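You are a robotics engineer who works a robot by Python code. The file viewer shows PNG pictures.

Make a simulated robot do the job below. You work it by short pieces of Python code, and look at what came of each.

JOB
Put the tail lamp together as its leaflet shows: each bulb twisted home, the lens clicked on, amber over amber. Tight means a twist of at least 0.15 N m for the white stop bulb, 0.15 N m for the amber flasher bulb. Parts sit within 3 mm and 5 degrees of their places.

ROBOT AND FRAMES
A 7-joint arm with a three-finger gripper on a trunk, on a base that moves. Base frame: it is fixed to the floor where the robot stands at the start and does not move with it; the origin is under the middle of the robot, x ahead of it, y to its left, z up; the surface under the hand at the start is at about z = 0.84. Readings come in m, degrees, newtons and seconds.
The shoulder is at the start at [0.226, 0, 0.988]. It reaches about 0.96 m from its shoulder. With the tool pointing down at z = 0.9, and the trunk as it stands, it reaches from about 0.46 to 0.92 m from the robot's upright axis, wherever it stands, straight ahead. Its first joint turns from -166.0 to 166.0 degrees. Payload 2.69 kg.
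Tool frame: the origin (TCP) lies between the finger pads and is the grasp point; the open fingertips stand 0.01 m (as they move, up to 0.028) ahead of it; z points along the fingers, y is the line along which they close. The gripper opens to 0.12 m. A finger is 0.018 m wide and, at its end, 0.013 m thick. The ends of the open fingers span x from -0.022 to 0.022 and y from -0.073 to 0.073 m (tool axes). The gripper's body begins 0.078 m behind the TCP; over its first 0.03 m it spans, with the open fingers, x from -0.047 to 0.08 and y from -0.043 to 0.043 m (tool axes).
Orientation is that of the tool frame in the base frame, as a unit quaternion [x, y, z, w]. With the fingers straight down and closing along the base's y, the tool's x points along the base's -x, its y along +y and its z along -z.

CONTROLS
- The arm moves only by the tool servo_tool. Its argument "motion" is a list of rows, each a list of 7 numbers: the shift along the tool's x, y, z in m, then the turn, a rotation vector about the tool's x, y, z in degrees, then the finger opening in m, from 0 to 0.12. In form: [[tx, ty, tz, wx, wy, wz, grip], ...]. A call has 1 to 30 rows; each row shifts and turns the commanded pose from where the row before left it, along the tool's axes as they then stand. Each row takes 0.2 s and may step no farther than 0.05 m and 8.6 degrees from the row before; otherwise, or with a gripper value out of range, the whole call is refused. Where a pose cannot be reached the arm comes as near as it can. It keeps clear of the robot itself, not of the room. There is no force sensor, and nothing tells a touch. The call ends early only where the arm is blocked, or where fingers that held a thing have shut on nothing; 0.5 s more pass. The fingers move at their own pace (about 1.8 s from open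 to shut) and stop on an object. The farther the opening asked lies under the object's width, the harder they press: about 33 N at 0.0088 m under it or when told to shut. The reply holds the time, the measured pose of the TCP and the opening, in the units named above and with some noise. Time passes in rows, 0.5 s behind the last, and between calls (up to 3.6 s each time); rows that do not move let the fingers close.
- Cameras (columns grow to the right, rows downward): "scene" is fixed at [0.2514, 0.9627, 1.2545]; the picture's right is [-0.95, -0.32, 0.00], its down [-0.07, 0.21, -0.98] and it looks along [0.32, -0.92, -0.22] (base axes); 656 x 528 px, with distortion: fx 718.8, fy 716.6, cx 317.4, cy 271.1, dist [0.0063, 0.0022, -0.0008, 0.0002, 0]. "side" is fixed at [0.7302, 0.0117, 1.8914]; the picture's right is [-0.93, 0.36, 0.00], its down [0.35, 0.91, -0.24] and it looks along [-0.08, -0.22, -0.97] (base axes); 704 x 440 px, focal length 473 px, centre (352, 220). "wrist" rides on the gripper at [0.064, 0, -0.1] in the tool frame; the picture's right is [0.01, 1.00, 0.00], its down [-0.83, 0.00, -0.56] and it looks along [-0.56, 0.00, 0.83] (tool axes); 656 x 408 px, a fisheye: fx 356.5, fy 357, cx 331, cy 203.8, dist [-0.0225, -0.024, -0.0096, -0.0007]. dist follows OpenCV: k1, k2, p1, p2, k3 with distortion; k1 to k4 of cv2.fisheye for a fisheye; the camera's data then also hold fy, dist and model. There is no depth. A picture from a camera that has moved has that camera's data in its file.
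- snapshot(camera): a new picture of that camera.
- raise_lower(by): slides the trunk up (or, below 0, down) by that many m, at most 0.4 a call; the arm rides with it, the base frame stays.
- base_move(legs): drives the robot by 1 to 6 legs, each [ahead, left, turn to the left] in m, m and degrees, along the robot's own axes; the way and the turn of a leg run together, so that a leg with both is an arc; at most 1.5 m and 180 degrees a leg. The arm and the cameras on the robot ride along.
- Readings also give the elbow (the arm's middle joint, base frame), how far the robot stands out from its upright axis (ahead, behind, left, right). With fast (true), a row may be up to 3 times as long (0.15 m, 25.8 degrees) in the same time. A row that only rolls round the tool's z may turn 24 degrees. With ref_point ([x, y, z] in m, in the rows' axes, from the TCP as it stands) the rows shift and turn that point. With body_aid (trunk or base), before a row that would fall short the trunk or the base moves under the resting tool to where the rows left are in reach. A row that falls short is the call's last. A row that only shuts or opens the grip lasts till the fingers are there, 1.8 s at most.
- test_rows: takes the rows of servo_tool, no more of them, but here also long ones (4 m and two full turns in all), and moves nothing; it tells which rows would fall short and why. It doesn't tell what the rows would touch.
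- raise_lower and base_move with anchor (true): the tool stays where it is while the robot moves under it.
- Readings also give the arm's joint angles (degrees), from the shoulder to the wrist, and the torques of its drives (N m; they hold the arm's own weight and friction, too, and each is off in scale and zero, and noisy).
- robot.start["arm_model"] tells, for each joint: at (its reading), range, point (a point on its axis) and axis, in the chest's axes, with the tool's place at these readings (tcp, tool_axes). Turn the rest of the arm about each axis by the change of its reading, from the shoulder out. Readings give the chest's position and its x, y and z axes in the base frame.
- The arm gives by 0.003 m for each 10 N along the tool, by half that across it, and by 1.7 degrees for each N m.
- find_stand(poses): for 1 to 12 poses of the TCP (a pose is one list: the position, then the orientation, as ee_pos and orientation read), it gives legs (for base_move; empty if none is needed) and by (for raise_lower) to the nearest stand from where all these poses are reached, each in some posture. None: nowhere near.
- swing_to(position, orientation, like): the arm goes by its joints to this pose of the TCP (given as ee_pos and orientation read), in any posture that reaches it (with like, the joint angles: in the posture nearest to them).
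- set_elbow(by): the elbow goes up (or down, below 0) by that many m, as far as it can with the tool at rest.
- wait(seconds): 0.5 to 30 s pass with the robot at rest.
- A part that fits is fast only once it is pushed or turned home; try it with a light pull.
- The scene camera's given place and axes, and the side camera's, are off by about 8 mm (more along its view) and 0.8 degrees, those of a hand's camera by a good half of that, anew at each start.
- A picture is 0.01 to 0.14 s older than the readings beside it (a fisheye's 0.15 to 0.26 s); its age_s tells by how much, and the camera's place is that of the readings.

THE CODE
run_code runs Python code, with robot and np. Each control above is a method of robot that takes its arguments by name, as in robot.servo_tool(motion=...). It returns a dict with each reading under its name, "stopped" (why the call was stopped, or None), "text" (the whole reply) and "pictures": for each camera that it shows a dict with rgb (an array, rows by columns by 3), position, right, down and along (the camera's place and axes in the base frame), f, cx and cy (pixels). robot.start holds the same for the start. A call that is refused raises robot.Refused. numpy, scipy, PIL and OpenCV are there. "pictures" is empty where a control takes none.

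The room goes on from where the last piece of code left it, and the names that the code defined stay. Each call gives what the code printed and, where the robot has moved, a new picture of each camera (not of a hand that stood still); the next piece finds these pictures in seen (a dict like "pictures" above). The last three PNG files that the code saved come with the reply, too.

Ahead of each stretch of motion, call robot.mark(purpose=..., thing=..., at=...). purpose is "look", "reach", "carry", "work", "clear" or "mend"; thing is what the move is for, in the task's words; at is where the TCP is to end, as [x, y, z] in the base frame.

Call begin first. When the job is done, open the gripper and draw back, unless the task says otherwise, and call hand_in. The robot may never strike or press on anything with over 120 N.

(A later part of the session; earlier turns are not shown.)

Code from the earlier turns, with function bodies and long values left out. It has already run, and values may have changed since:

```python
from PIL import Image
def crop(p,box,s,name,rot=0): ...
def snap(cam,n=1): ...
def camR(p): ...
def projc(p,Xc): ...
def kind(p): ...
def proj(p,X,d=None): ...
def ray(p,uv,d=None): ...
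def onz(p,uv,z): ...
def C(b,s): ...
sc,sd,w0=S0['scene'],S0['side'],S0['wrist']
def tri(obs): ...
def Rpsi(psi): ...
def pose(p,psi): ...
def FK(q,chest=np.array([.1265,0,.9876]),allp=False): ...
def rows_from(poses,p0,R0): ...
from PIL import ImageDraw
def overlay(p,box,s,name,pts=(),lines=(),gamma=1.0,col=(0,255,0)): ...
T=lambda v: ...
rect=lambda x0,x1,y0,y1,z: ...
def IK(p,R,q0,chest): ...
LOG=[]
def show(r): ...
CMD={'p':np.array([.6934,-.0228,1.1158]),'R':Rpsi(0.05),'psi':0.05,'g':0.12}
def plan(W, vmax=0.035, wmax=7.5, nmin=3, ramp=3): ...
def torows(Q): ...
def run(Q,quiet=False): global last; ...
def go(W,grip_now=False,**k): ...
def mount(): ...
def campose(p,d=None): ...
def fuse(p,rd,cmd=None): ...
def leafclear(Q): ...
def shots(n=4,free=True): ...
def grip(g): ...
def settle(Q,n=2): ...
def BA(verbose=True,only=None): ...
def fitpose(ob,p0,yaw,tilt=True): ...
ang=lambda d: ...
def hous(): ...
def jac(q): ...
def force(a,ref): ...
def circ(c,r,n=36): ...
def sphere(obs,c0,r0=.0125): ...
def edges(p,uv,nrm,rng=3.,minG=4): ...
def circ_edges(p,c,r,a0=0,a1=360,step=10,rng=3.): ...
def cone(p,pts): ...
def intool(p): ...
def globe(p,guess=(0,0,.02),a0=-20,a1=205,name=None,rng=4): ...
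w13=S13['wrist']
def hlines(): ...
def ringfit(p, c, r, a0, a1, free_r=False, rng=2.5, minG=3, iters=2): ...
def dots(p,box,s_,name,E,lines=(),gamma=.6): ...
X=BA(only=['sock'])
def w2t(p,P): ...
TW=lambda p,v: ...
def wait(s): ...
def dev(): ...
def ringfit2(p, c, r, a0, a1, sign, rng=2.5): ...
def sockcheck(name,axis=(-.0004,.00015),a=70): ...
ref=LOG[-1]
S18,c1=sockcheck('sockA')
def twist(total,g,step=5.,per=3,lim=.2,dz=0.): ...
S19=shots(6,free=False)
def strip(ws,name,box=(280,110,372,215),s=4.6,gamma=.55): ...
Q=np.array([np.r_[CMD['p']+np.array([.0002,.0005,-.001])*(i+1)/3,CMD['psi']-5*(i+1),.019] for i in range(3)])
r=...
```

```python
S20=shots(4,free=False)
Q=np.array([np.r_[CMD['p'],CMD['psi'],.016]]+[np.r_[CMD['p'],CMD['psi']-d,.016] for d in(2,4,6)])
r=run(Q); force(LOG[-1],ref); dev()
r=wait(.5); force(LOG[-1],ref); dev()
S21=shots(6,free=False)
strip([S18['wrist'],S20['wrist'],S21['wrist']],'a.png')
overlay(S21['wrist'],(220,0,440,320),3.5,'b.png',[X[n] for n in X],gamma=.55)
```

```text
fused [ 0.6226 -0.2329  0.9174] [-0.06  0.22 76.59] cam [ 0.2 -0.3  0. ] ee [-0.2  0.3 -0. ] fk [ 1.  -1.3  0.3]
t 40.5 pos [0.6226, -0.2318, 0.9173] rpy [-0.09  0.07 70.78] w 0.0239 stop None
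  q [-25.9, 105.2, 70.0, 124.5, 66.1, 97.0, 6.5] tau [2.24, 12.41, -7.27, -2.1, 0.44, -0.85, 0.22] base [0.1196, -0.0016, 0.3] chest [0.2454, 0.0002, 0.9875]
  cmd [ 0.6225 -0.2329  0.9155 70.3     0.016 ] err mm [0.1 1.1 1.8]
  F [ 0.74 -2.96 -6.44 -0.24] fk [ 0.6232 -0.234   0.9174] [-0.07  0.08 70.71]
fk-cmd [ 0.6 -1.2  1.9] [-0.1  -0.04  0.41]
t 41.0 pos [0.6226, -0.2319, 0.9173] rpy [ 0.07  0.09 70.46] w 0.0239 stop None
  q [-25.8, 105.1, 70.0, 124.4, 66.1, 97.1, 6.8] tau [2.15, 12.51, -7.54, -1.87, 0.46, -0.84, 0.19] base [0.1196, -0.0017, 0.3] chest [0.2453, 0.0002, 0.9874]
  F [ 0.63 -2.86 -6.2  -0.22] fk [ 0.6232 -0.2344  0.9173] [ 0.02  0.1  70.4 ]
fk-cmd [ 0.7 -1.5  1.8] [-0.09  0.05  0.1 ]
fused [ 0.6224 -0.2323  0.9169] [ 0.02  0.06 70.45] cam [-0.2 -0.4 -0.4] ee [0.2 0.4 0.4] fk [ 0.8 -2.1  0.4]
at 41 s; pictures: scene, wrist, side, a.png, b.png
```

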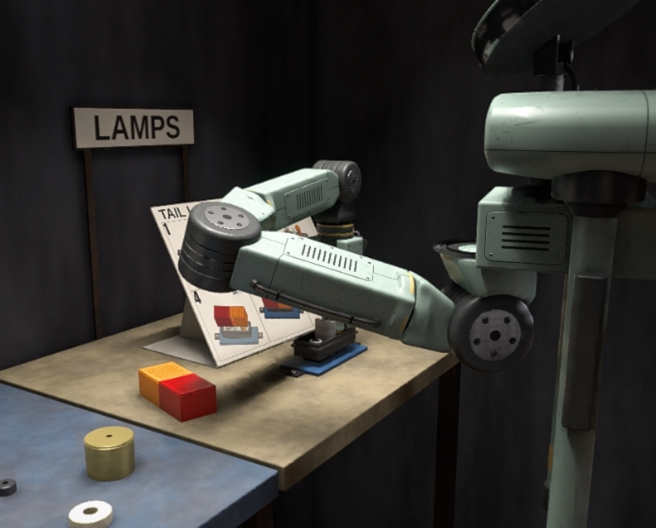

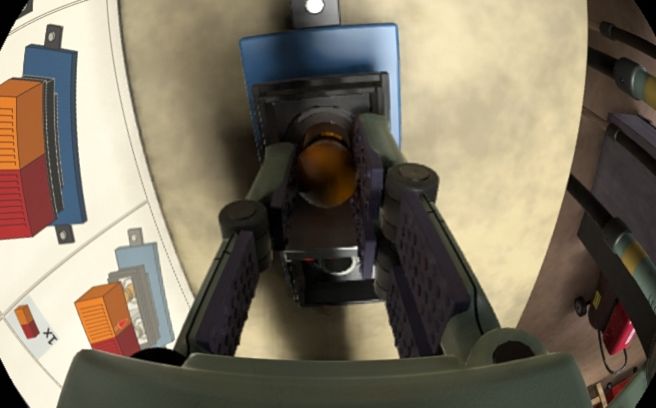

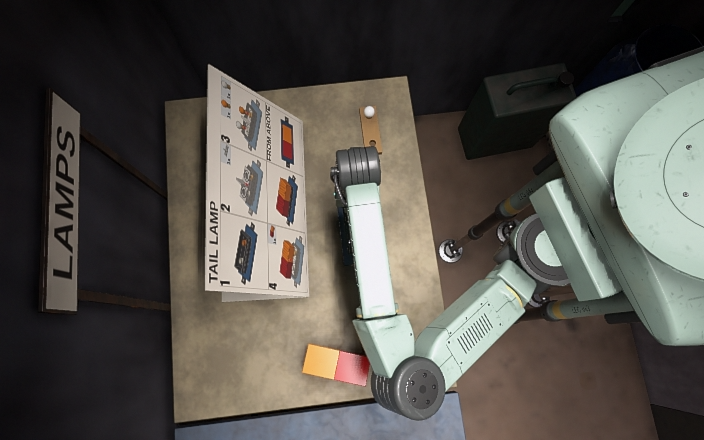

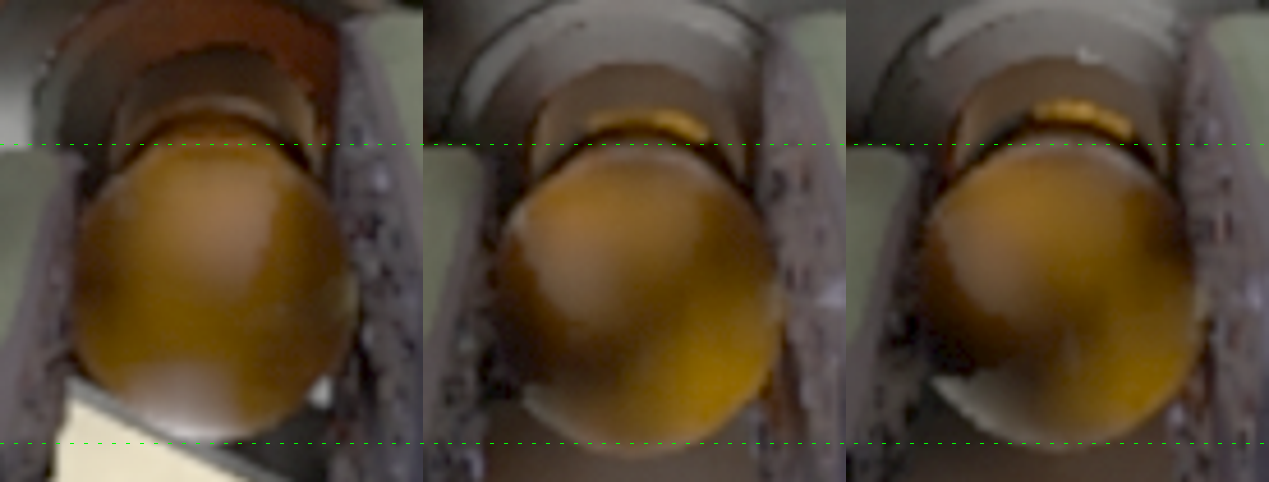

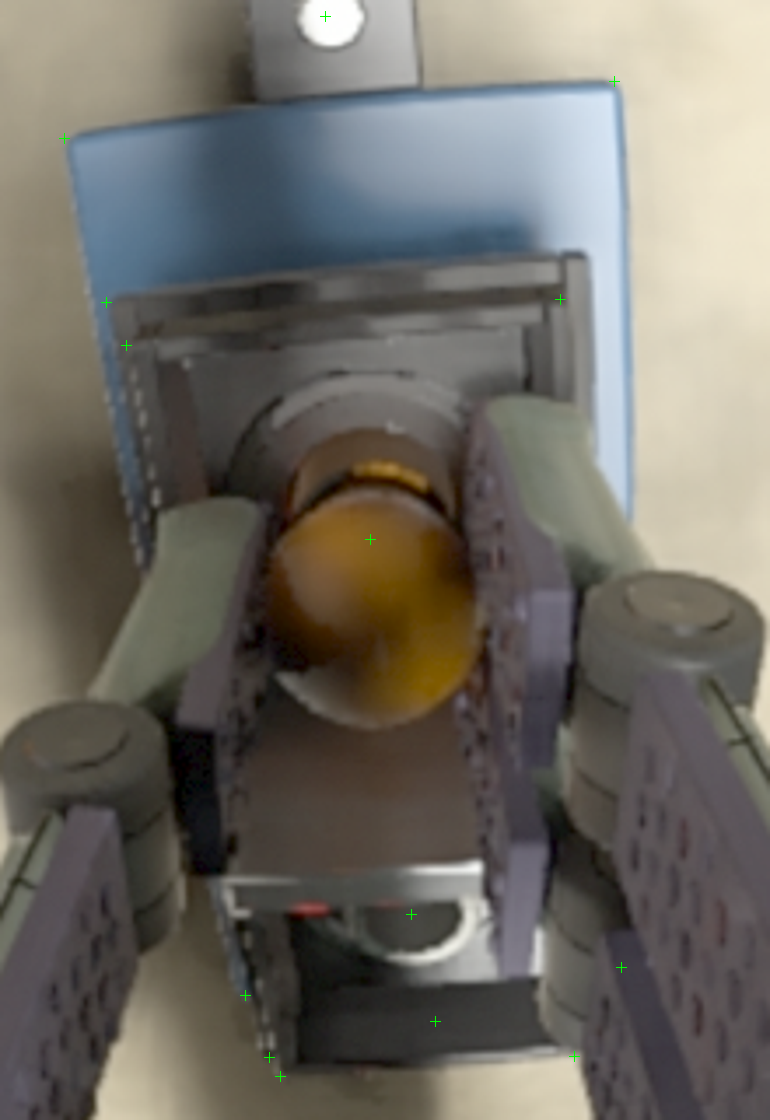

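```python
c=CMD['p'].copy()
r=run(np.array([np.r_[c+[0,.0003,dz],CMD['psi'],.016] for dz in(.0015,.003,.004,.004)])); force(LOG[-1],ref); dev()
```

```text
t 41.9 pos [0.6226, -0.2318, 0.9173] rpy [ 0.07  0.09 70.46] w 0.0239 stop None
  q [-26.0, 105.1, 69.8, 124.5, 66.1, 97.2, 6.8] tau [0.81, 14.32, -10.65, -3.24, 0.21, -0.12, 0.12] base [0.1196, -0.0017, 0.3] chest [0.2458, -0.0002, 0.9872]
  cmd [ 0.6225 -0.2326  0.9195 70.3     0.016 ] err mm [ 0.1  0.8 -2.2]
  F [ 0.42  0.51  5.33 -0.13] fk [ 0.6235 -0.2333  0.9182] [-0.12  0.09 70.46]
fk-cmd [ 1.  -0.7 -1.3] [-0.12 -0.08  0.16]
at 42 s; pictures: scene, wrist, side
```

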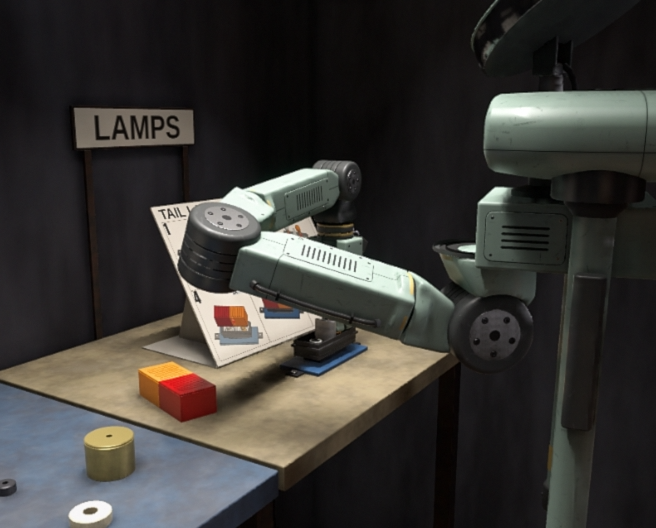

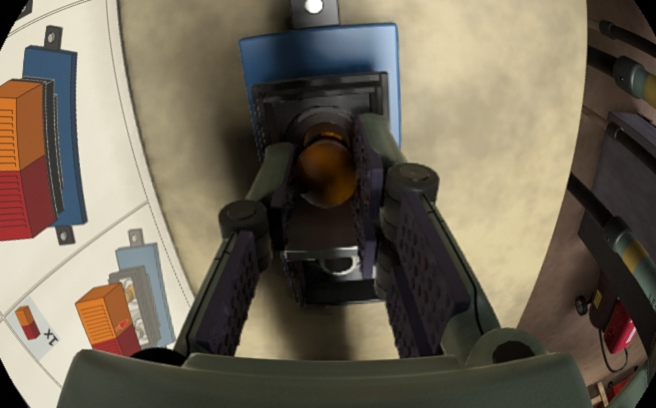

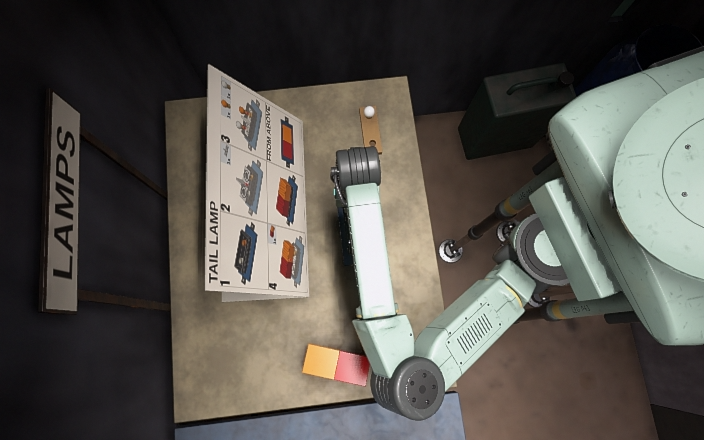

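```python
c=CMD['p'].copy(); ps=CMD['psi']
r=run(np.array([np.r_[c+[0,0,dz],ps-d,.013] for dz,d in((-.0022,1.),(-.0024,3.),(-.0024,5.))])); force(LOG[-1],ref); dev()
```

```text
t 42.8 pos [0.6226, -0.2321, 0.9173] rpy [ 0.25 -0.03 66.17] w 0.0239 stop None
  q [-25.5, 104.5, 69.6, 124.4, 66.3, 97.9, 10.7] tau [2.65, 14.02, -10.91, -2.04, 0.14, -0.87, 0.3] base [0.1196, -0.0016, 0.3] chest [0.2459, 0.0002, 0.9879]
  cmd [ 0.6225 -0.2326  0.9171 65.3     0.013 ] err mm [0.1 0.5 0.2]
  F [-1.07 -2.61  3.08 -0.35] fk [ 0.6227 -0.2341  0.918 ] [ 0.06 -0.02 66.12]
fk-cmd [ 0.1 -1.5  0.9] [0.04 0.05 0.82]
at 43 s; pictures: scene, wrist, side
```

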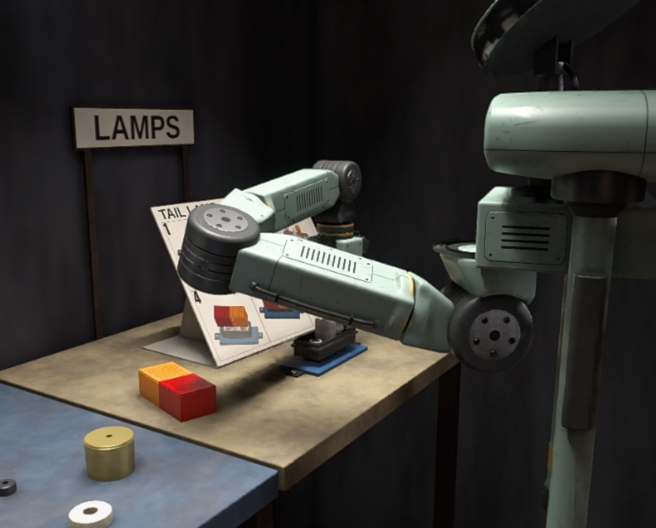

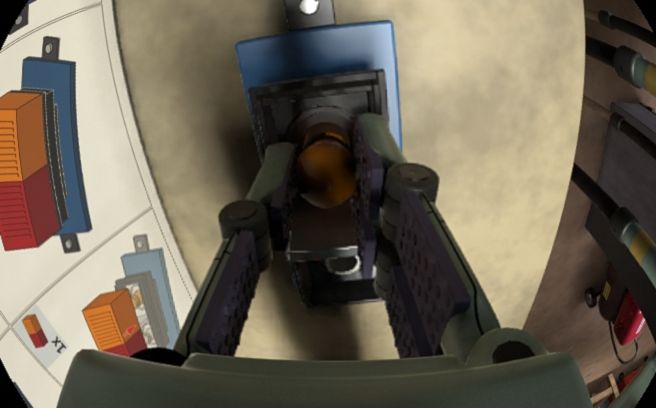

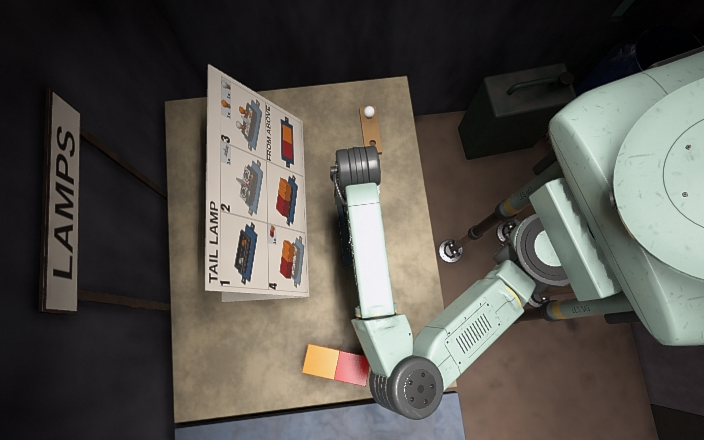

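```python
c=CMD['p'].copy(); ps=CMD['psi']
robot.mark(purpose='clear',thing='amber flasher bulb',at=[c[0],c[1],.955])
r=grip(.035)
r=run(np.array([np.r_[c[:2],z,ps,g] for z,g in((.921,.035),(.930,.035),(.942,.035),(.954,.045))]))
S22=shots(3,free=False)
gW=np.array([.5096,-.4441,.8965])
robot.mark(purpose='reach',thing='white stop bulb',at=gW.tolist())
Q1=plan([([.575,-.32,.962],ps,.045),([.517,-.432,.950],ps,.045),(np.r_[gW[:2],.926],ps,.045)],ramp=2.2)
Q=settle(np.vstack([Q1,[np.r_[gW[:2],z,ps,.045] for z in(.915,.905,.899,gW[2])]]),2)
r=run(Q); dev()
S23=shots(free=False); w23=S23['wrist']
overlay(w23,(250,95,410,235),8,'a.png',[X['bulbW']],gamma=.8)
overlay(S23['scene'],(280,300,375,380),12,'b.png',gamma=.6)
```

```text
t 43.3 pos [0.6205, -0.2338, 0.9164] rpy [ 0.    0.   65.35] w 0.0354 stop None
  q [-25.3, 104.5, 69.6, 124.4, 66.4, 98.0, 11.3] tau [1.14, 13.9, -8.76, -2.52, 0.0, -0.26, -0.02] base [0.1196, -0.0017, 0.2] chest [0.2456, 0.0, 0.988]
  cmd [ 0.6225 -0.2326  0.9171 65.3     0.035 ] err mm [-2.  -1.2 -0.7]
t 44.7 pos [0.6231, -0.2333, 0.9578] rpy [ 0.1  -0.06 65.25] w 0.0451 stop None
  q [-25.0, 107.1, 65.3, 120.9, 62.2, 101.0, 12.3] tau [1.04, 13.85, -8.4, -2.81, 0.06, -0.35, -0.03] base [0.1196, -0.0017, 0.3] chest [0.2456, 0.0001, 0.9879]
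  cmd [ 0.6225 -0.2326  0.954  65.3     0.045 ] err mm [ 0.6 -0.7  3.8]
fused [ 0.6224 -0.2336  0.957 ] [ 0.02 -0.   65.3 ] cam [-0.7 -0.3 -0.8] ee [0.7 0.3 0.8] fk [ 0.3 -1.2  0.8]
t 48.0 pos [0.5096, -0.4439, 0.8978] rpy [ 0.1  -0.06 65.25] w 0.0451 stop None
  q [14.5, 108.6, 82.5, 104.7, 70.0, 92.2, -6.2] tau [0.84, 17.33, -10.13, -1.52, 0.03, -0.25, 0.01] base [0.1196, -0.0017, 0.3] chest [0.2456, 0.0001, 0.9877]
  cmd [ 0.5096 -0.4441  0.8965 65.3     0.045 ] err mm [0.  0.2 1.3]
fk-cmd [ 0.8 -0.6  1.3] [0.04 0.11 0.08]
fused [ 0.51   -0.4431  0.8975] [ 0.08 -0.01 65.32] cam [ 0.4  0.8 -0.3] ee [-0.4 -0.8  0.3] fk [ 0.4 -1.5  0.3]
at 48 s; pictures: scene, wrist, side, a.png, b.png
```

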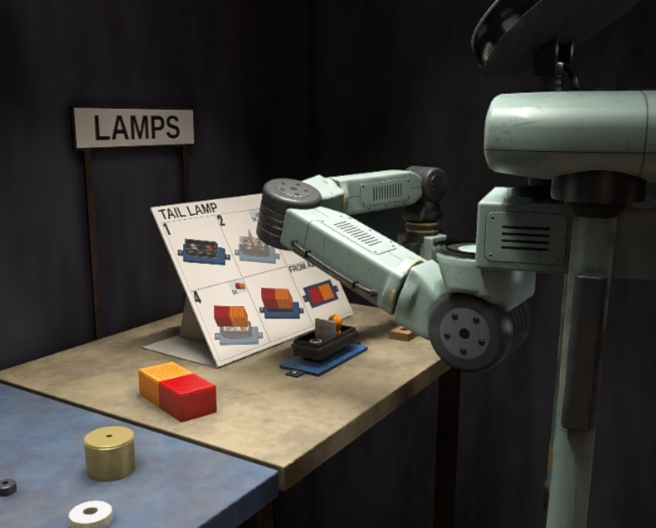

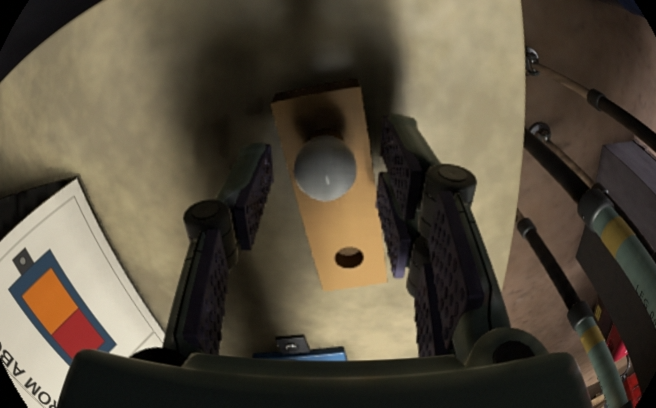

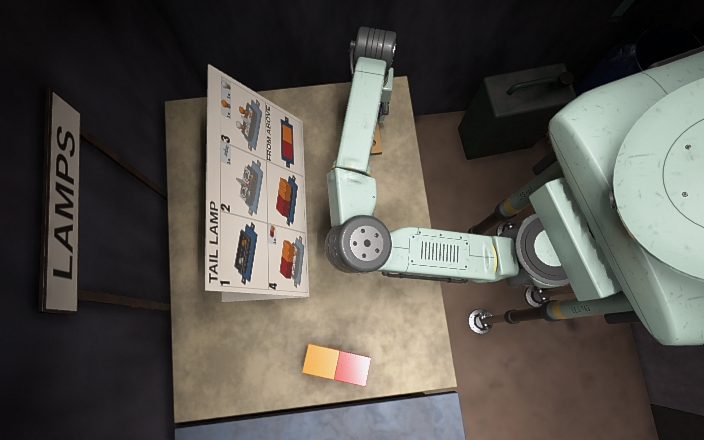

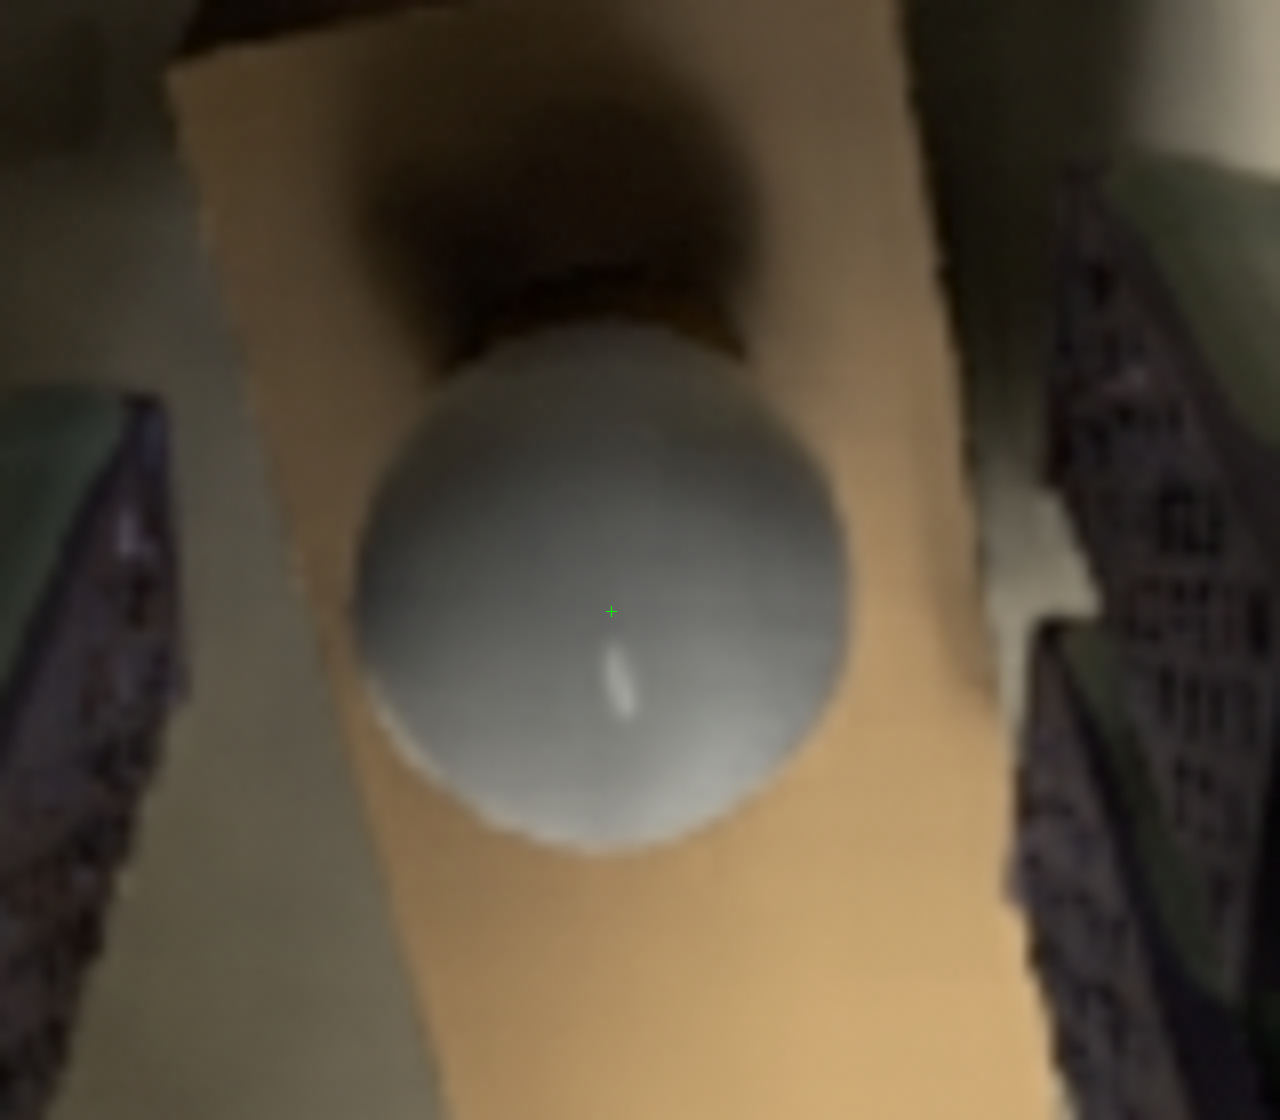

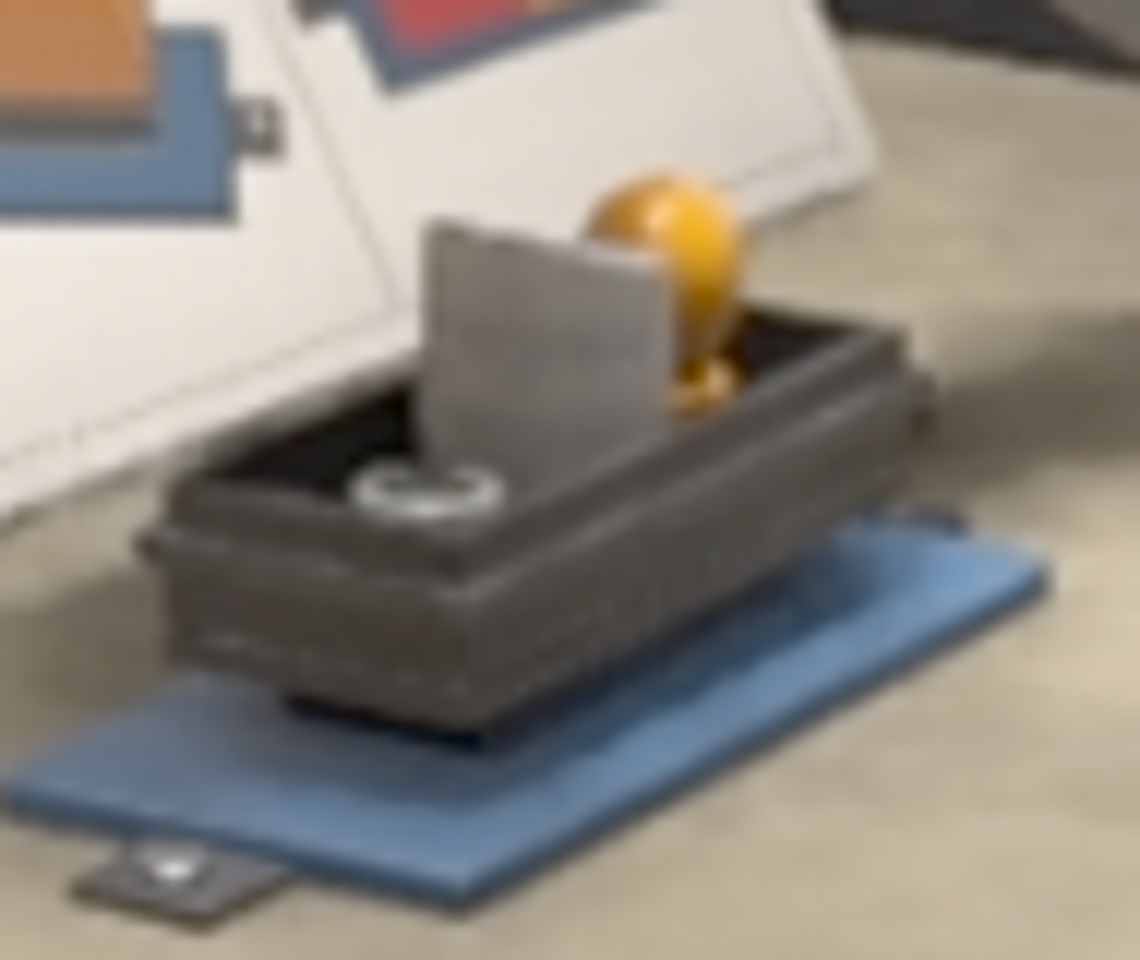

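```python
g23=globe(w23,guess=(.001,0,.0198),name='a.png',a0=-10,a1=190)
w22=S22['wrist']
overlay(w22,(230,0,430,260),4.5,'b.png',[X[n] for n in X]+[np.r_[X['sockA'][:2],.8995]],gamma=.6)
s23=C((280,300),12)
t,v=ray(sc,s23(667,255)); d=((X['sockA']-t)[:2]@v[:2])/(v[:2]@v[:2]); print('amber centre by scene',t+v*d)
```

```text
globe by size [ 0.0007 -0.0001  0.021 ] at z [ 0.0013 -0.0001  0.0198] sd 0.35 33 px [324.58 169.26] 31.33
amber centre by scene [ 0.6214 -0.2327  0.9   ]
at 48 s; pictures: a.png, b.png
```

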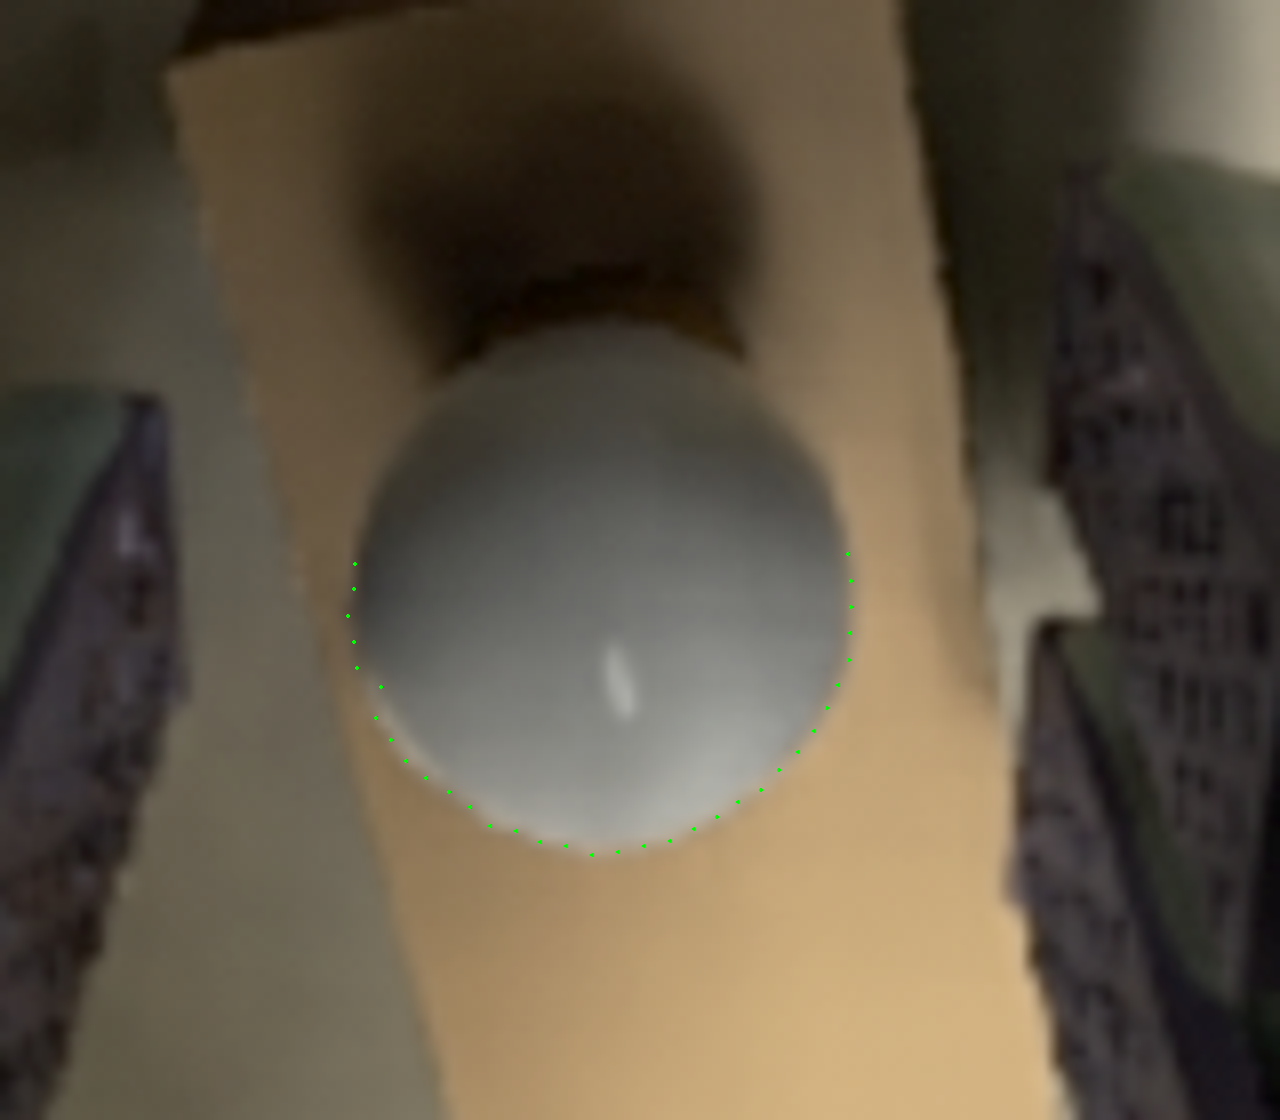

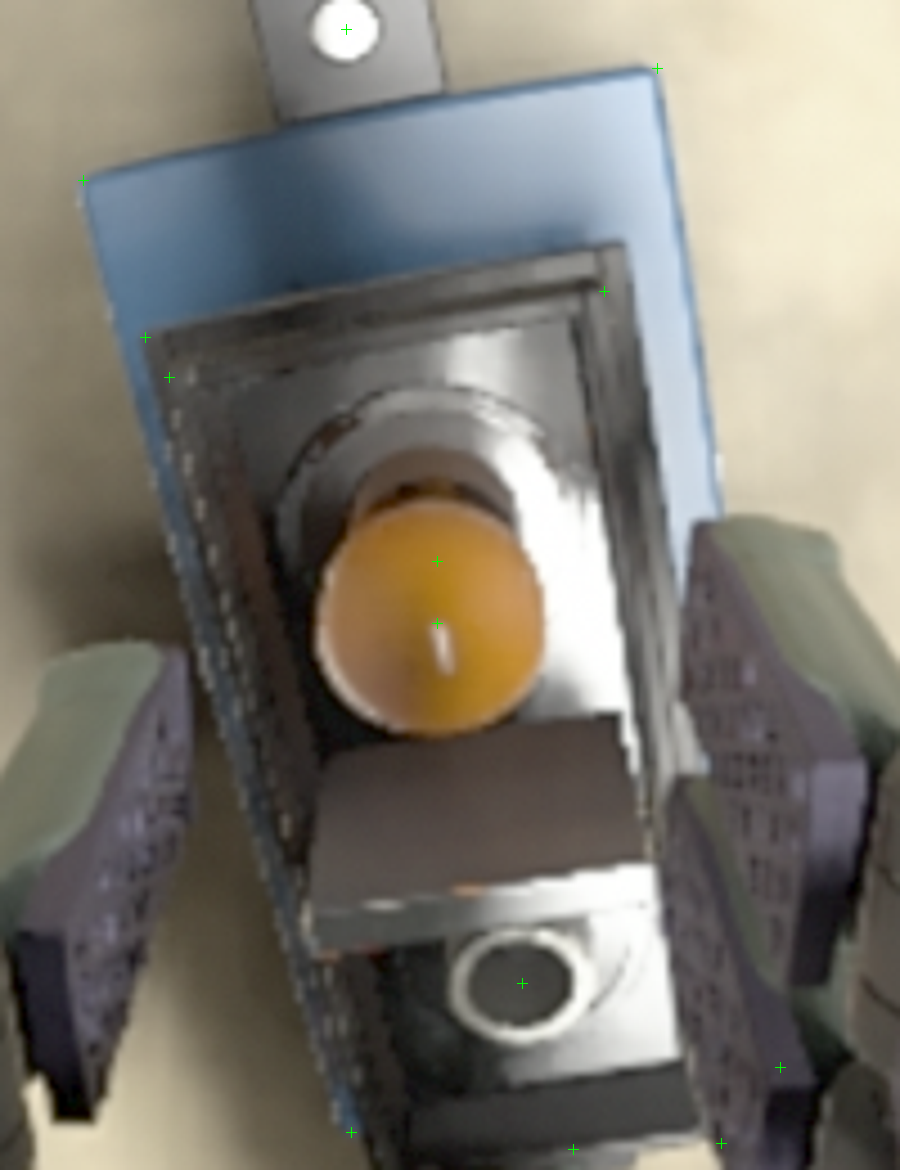

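```python
t=CMD['p']+CMD['R'].apply([.0012,-.0003,.0005]); ps=CMD['psi']
r=run(np.array([np.r_[t,ps,.030]]*3)); dev()
S24=shots(free=False); w24=S24['wrist']; zz=w24['tp'][2]-.8778
tt,a,al=globe(w24,guess=(0,0,zz),name='a.png',a0=0,a1=180)
gc=tt+a*(zz-tt[2])/a[2]
if abs(gc[0]+.0002)<.0006 and abs(gc[1]-.0003)<.0006:
    r=grip(.019); S25=shots(free=False); w25=S25['wrist']; globe(w25,guess=(0,0,zz),name='b.png',a0=25,a1=160)
```

```text
t 48.7 pos [0.5089, -0.4446, 0.8962] rpy [ 0.1  -0.06 65.25] w 0.0306 stop None
  q [14.8, 108.6, 82.6, 104.6, 70.1, 92.2, -6.2] tau [1.11, 16.98, -10.21, -1.91, 0.04, -0.28, 0.01] base [0.1196, -0.0017, 0.3] chest [0.2456, 0.0001, 0.9877]
  cmd [ 0.5094 -0.4453  0.896  65.3     0.03  ] err mm [-0.5  0.7  0.2]
fk-cmd [-0.2 -0.5  1.4] [ 0.06  0.02 -0.09]
fused [ 0.5087 -0.4455  0.8957] [ 0.05  0.01 65.27] cam [-0.2 -0.9 -0.5] ee [0.2 0.9 0.5] fk [ 0.4 -0.4  1.7]
globe by size [ 0.0001 -0.0004  0.0189] at z [ 0.0006 -0.0004  0.0179] sd 0.31 27 px [323.99 172.96] 31.68
at 49 s; pictures: scene, wrist, side, a.png
```

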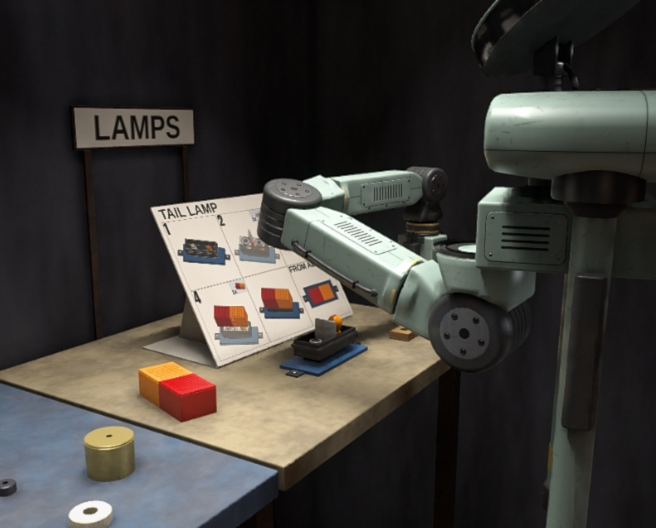

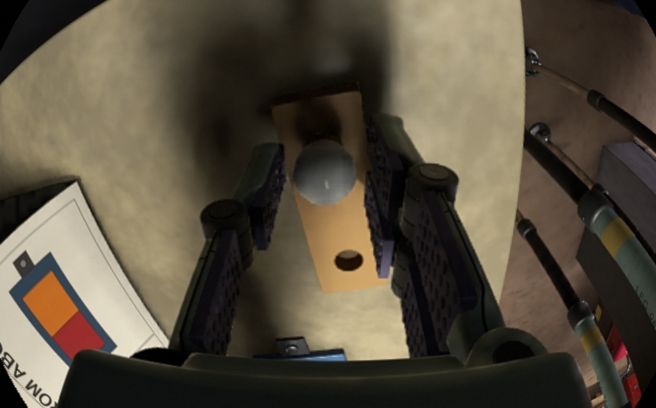

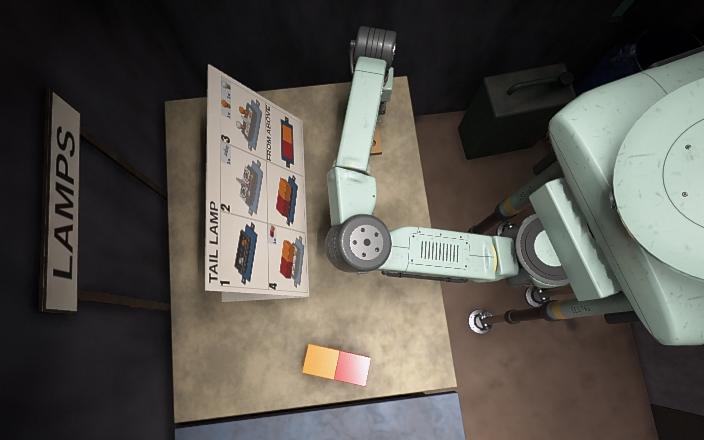

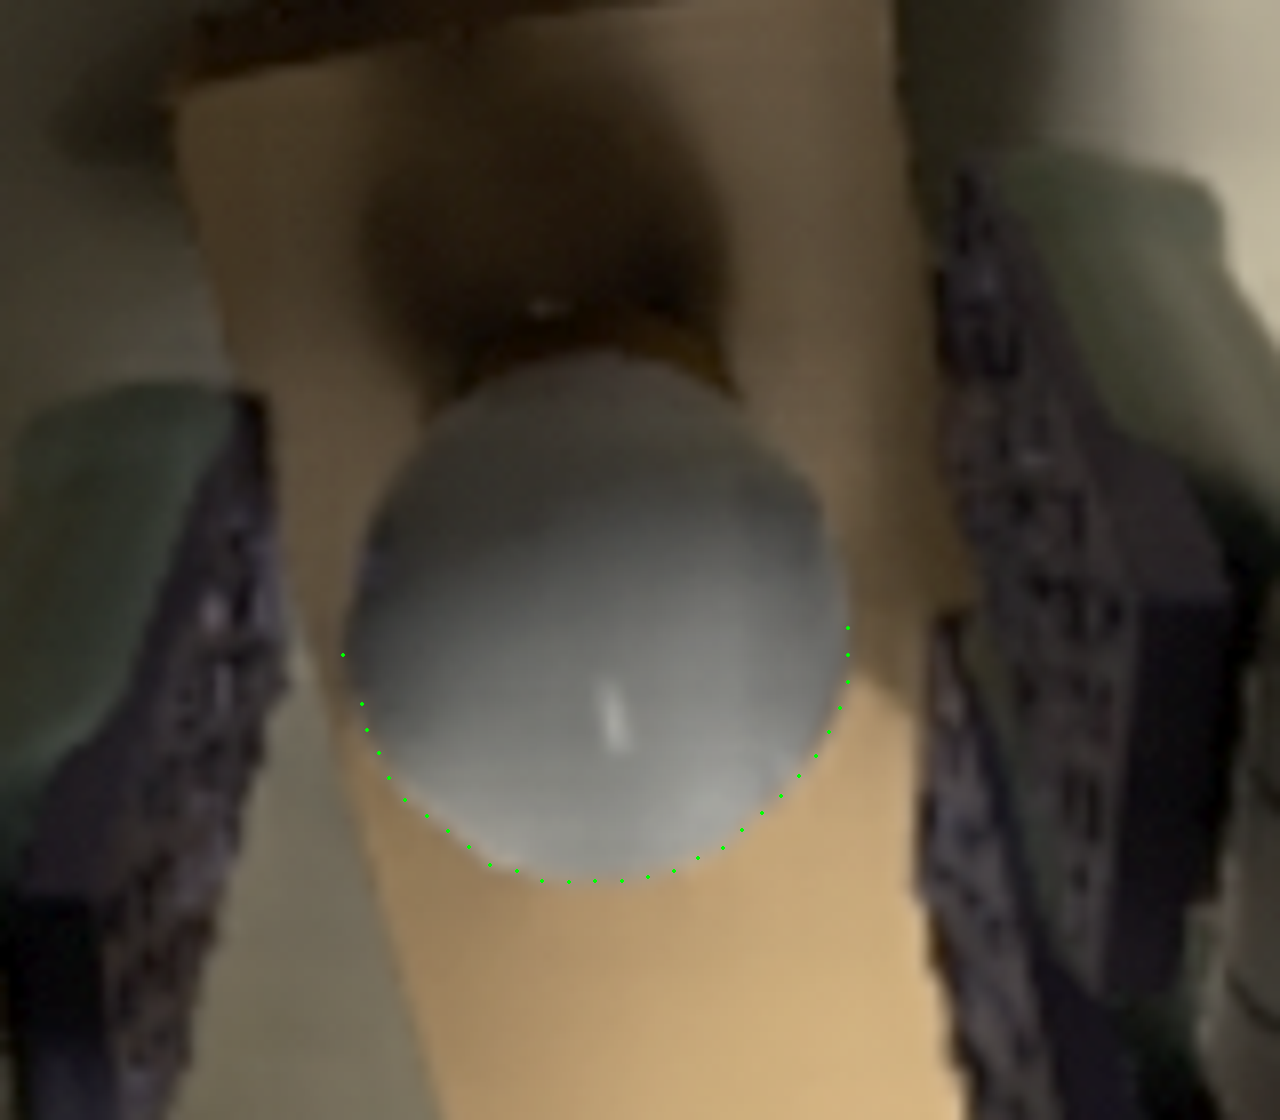

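```python
t=CMD['p']+CMD['R'].apply([.0002,-.0005,0])
r=run(np.array([np.r_[t,ps,.030]]+[np.r_[t,ps,.019]]*2)); dev()
S25=shots(free=False); w25=S25['wrist']; g=globe(w25,guess=(0,0,.019),name='a.png',a0=25,a1=160)
```

```text
t 49.8 pos [0.5099, -0.4459, 0.8956] rpy [ 0.1  -0.06 65.25] w 0.0239 stop None
  q [14.9, 108.6, 82.6, 104.4, 70.1, 92.2, -6.2] tau [1.01, 17.34, -9.97, -1.98, 0.03, -0.25, -0.04] base [0.1196, -0.0017, 0.3] chest [0.2456, 0.0001, 0.9877]
  cmd [ 0.5097 -0.4457  0.896  65.3     0.019 ] err mm [ 0.2 -0.2 -0.4]
fk-cmd [-0.5 -1.1  1.8] [0.   0.06 0.  ]
fused [ 0.5093 -0.4457  0.896 ] [ 0.04 -0.02 65.28] cam [-0.6  0.2  0.4] ee [ 0.6 -0.2 -0.4] fk [-0.  -1.2  1.8]
globe by size [-0.0022  0.0004  0.021 ] at z [-0.0011  0.0004  0.019 ] sd 0.34 22 px [325.9  175.48] 31.05
at 50 s; pictures: scene, wrist, side, a.png
```

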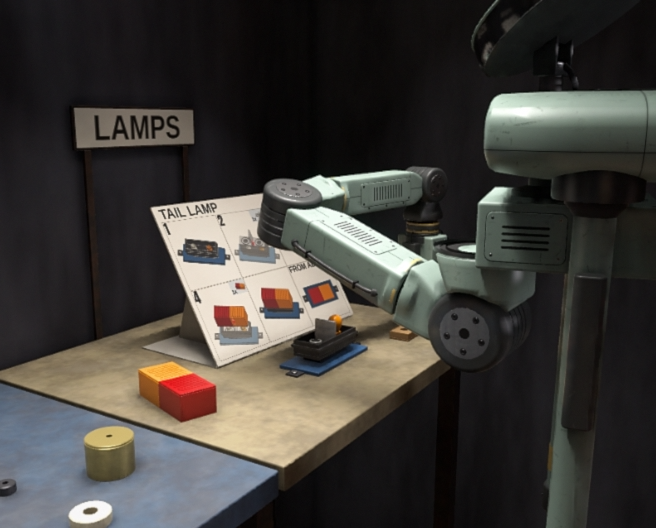

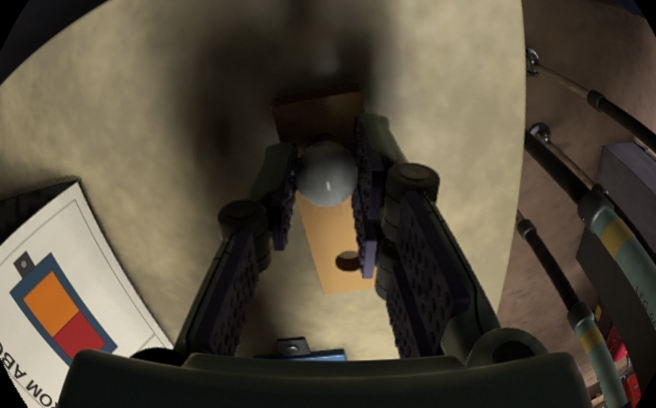

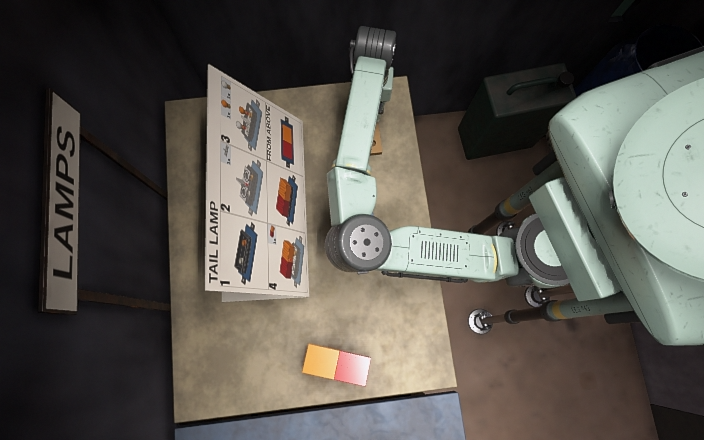

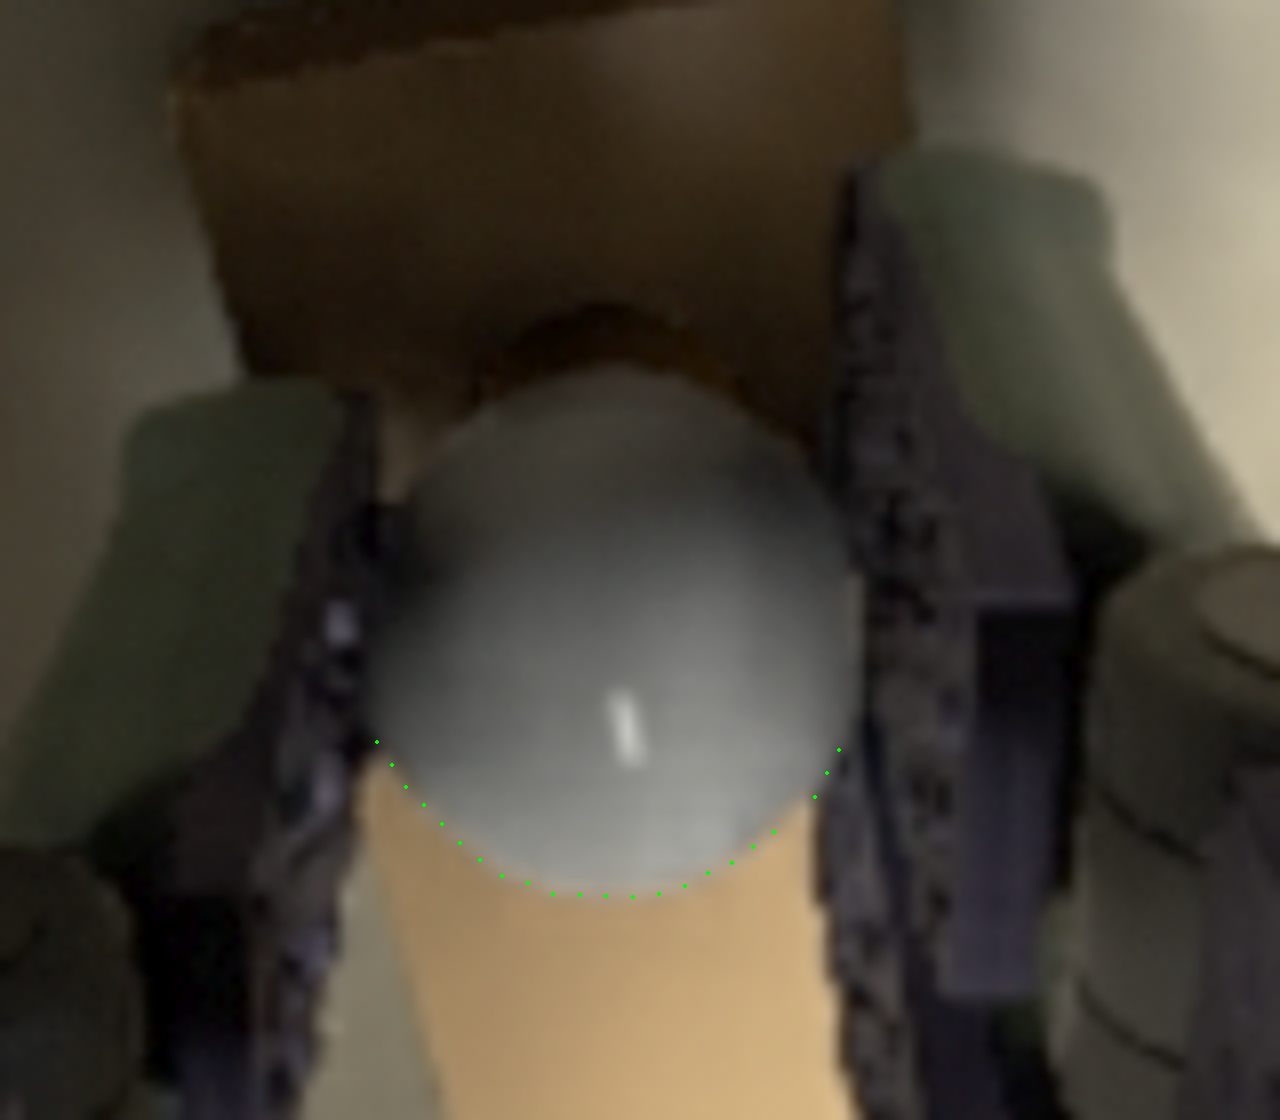

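```python
c=CMD['p'].copy(); sW=X['sockW'].copy(); tW=sW[:2]+[0,-.0006]
robot.mark(purpose='carry',thing='white stop bulb',at=[sW[0],sW[1],0.92])
Q0=np.array([np.r_[c+[0,0,dz],ps,.019] for dz in(.003,.009,.018,.03)])
sv=dict(CMD); CMD.update(p=Q0[-1,:3].copy())
Q1=plan([([.53,-.40,.966],ps+1,.019),([.612,-.226,.988],70,.019),(np.r_[tW+[-.002,-.004],.978],71,.019),(np.r_[tW,.957],71,.019)],vmax=.033,ramp=2.0); CMD.update(sv)
Q=settle(np.vstack([Q0,Q1,[np.r_[tW,z,71,.019] for z in(.949,.943,.940,.9385)]]),2); print(Q[:,:4])
print(robot.test_rows(motion=torows(Q))['text'])
r=run(Q)
S26,c1=sockcheck('sockW'); w26=S26['wrist']
overlay(w26,(220,0,440,260),4,'b.png',[X[n] for n in X],gamma=.6)
overlay(S26['scene'],(290,295,350,355),18,'c.png',lines=[circ(X['sockW'],.0078)],gamma=.55)
```

```text
[[ 0.5097 -0.4457  0.899  65.3   ]
 [ 0.5097 -0.4457  0.905  65.3   ]
 [ 0.5097 -0.4457  0.914  65.3   ]
 [ 0.5097 -0.4457  0.926  65.3   ]
 [ 0.5129 -0.4385  0.9342 65.4589]
 [ 0.5209 -0.4204  0.9535 65.8572]
 [ 0.5327 -0.394   0.9676 66.4292]
 [ 0.5461 -0.3651  0.9743 67.0555]
 [ 0.5598 -0.3361  0.9794 67.6835]
 [ 0.5737 -0.3069  0.9833 68.3095]
 [ 0.5876 -0.2777  0.986  68.9305]
 [ 0.6015 -0.2483  0.9876 69.5435]
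 [ 0.6153 -0.2188  0.9878 70.1482]
 [ 0.6288 -0.1895  0.9841 70.7641]
 [ 0.6371 -0.172   0.9683 71.    ]
 [ 0.6376 -0.171   0.957  71.    ]
 [ 0.6376 -0.171   0.949  71.    ]
 [ 0.6376 -0.171   0.943  71.    ]
 [ 0.6376 -0.171   0.94   71.    ]
 [ 0.6376 -0.171   0.9385 71.    ]
 [ 0.6376 -0.171   0.9385 71.    ]
 [ 0.6376 -0.171   0.9385 71.    ]]
every row is in reach
t 54.3 pos [0.6379, -0.1709, 0.9389] rpy [ 0.19 -0.13 70.88] w 0.0239 stop None
  q [-37.2, 105.2, 65.1, 126.5, 62.5, 99.9, 14.0] tau [0.84, 14.32, -8.72, -2.79, 0.01, -0.28, -0.04] base [0.1196, -0.0017, 0.3] chest [0.2465, 0.0002, 0.9881]
  cmd [ 0.6376 -0.171   0.9385 71.      0.019 ] err mm [0.3 0.1 0.4]
fused [ 0.6379 -0.1702  0.9388] [ 0.19 -0.04 70.91] cam [ 0.   0.7 -0.1] ee [-0.  -0.7  0.1] fk [ 0.7 -0.9 -0. ]
fk-cmd [ 1.  -0.2  0.3] [ 0.09  0.15 -0.09]
socket in tool (readings) [ 0.3  0.1 58.6]
ring [-0.11  0.05 58.62] sd 0.16 24
at 54 s; pictures: scene, wrist, side, a.png, b.png, c.png
```

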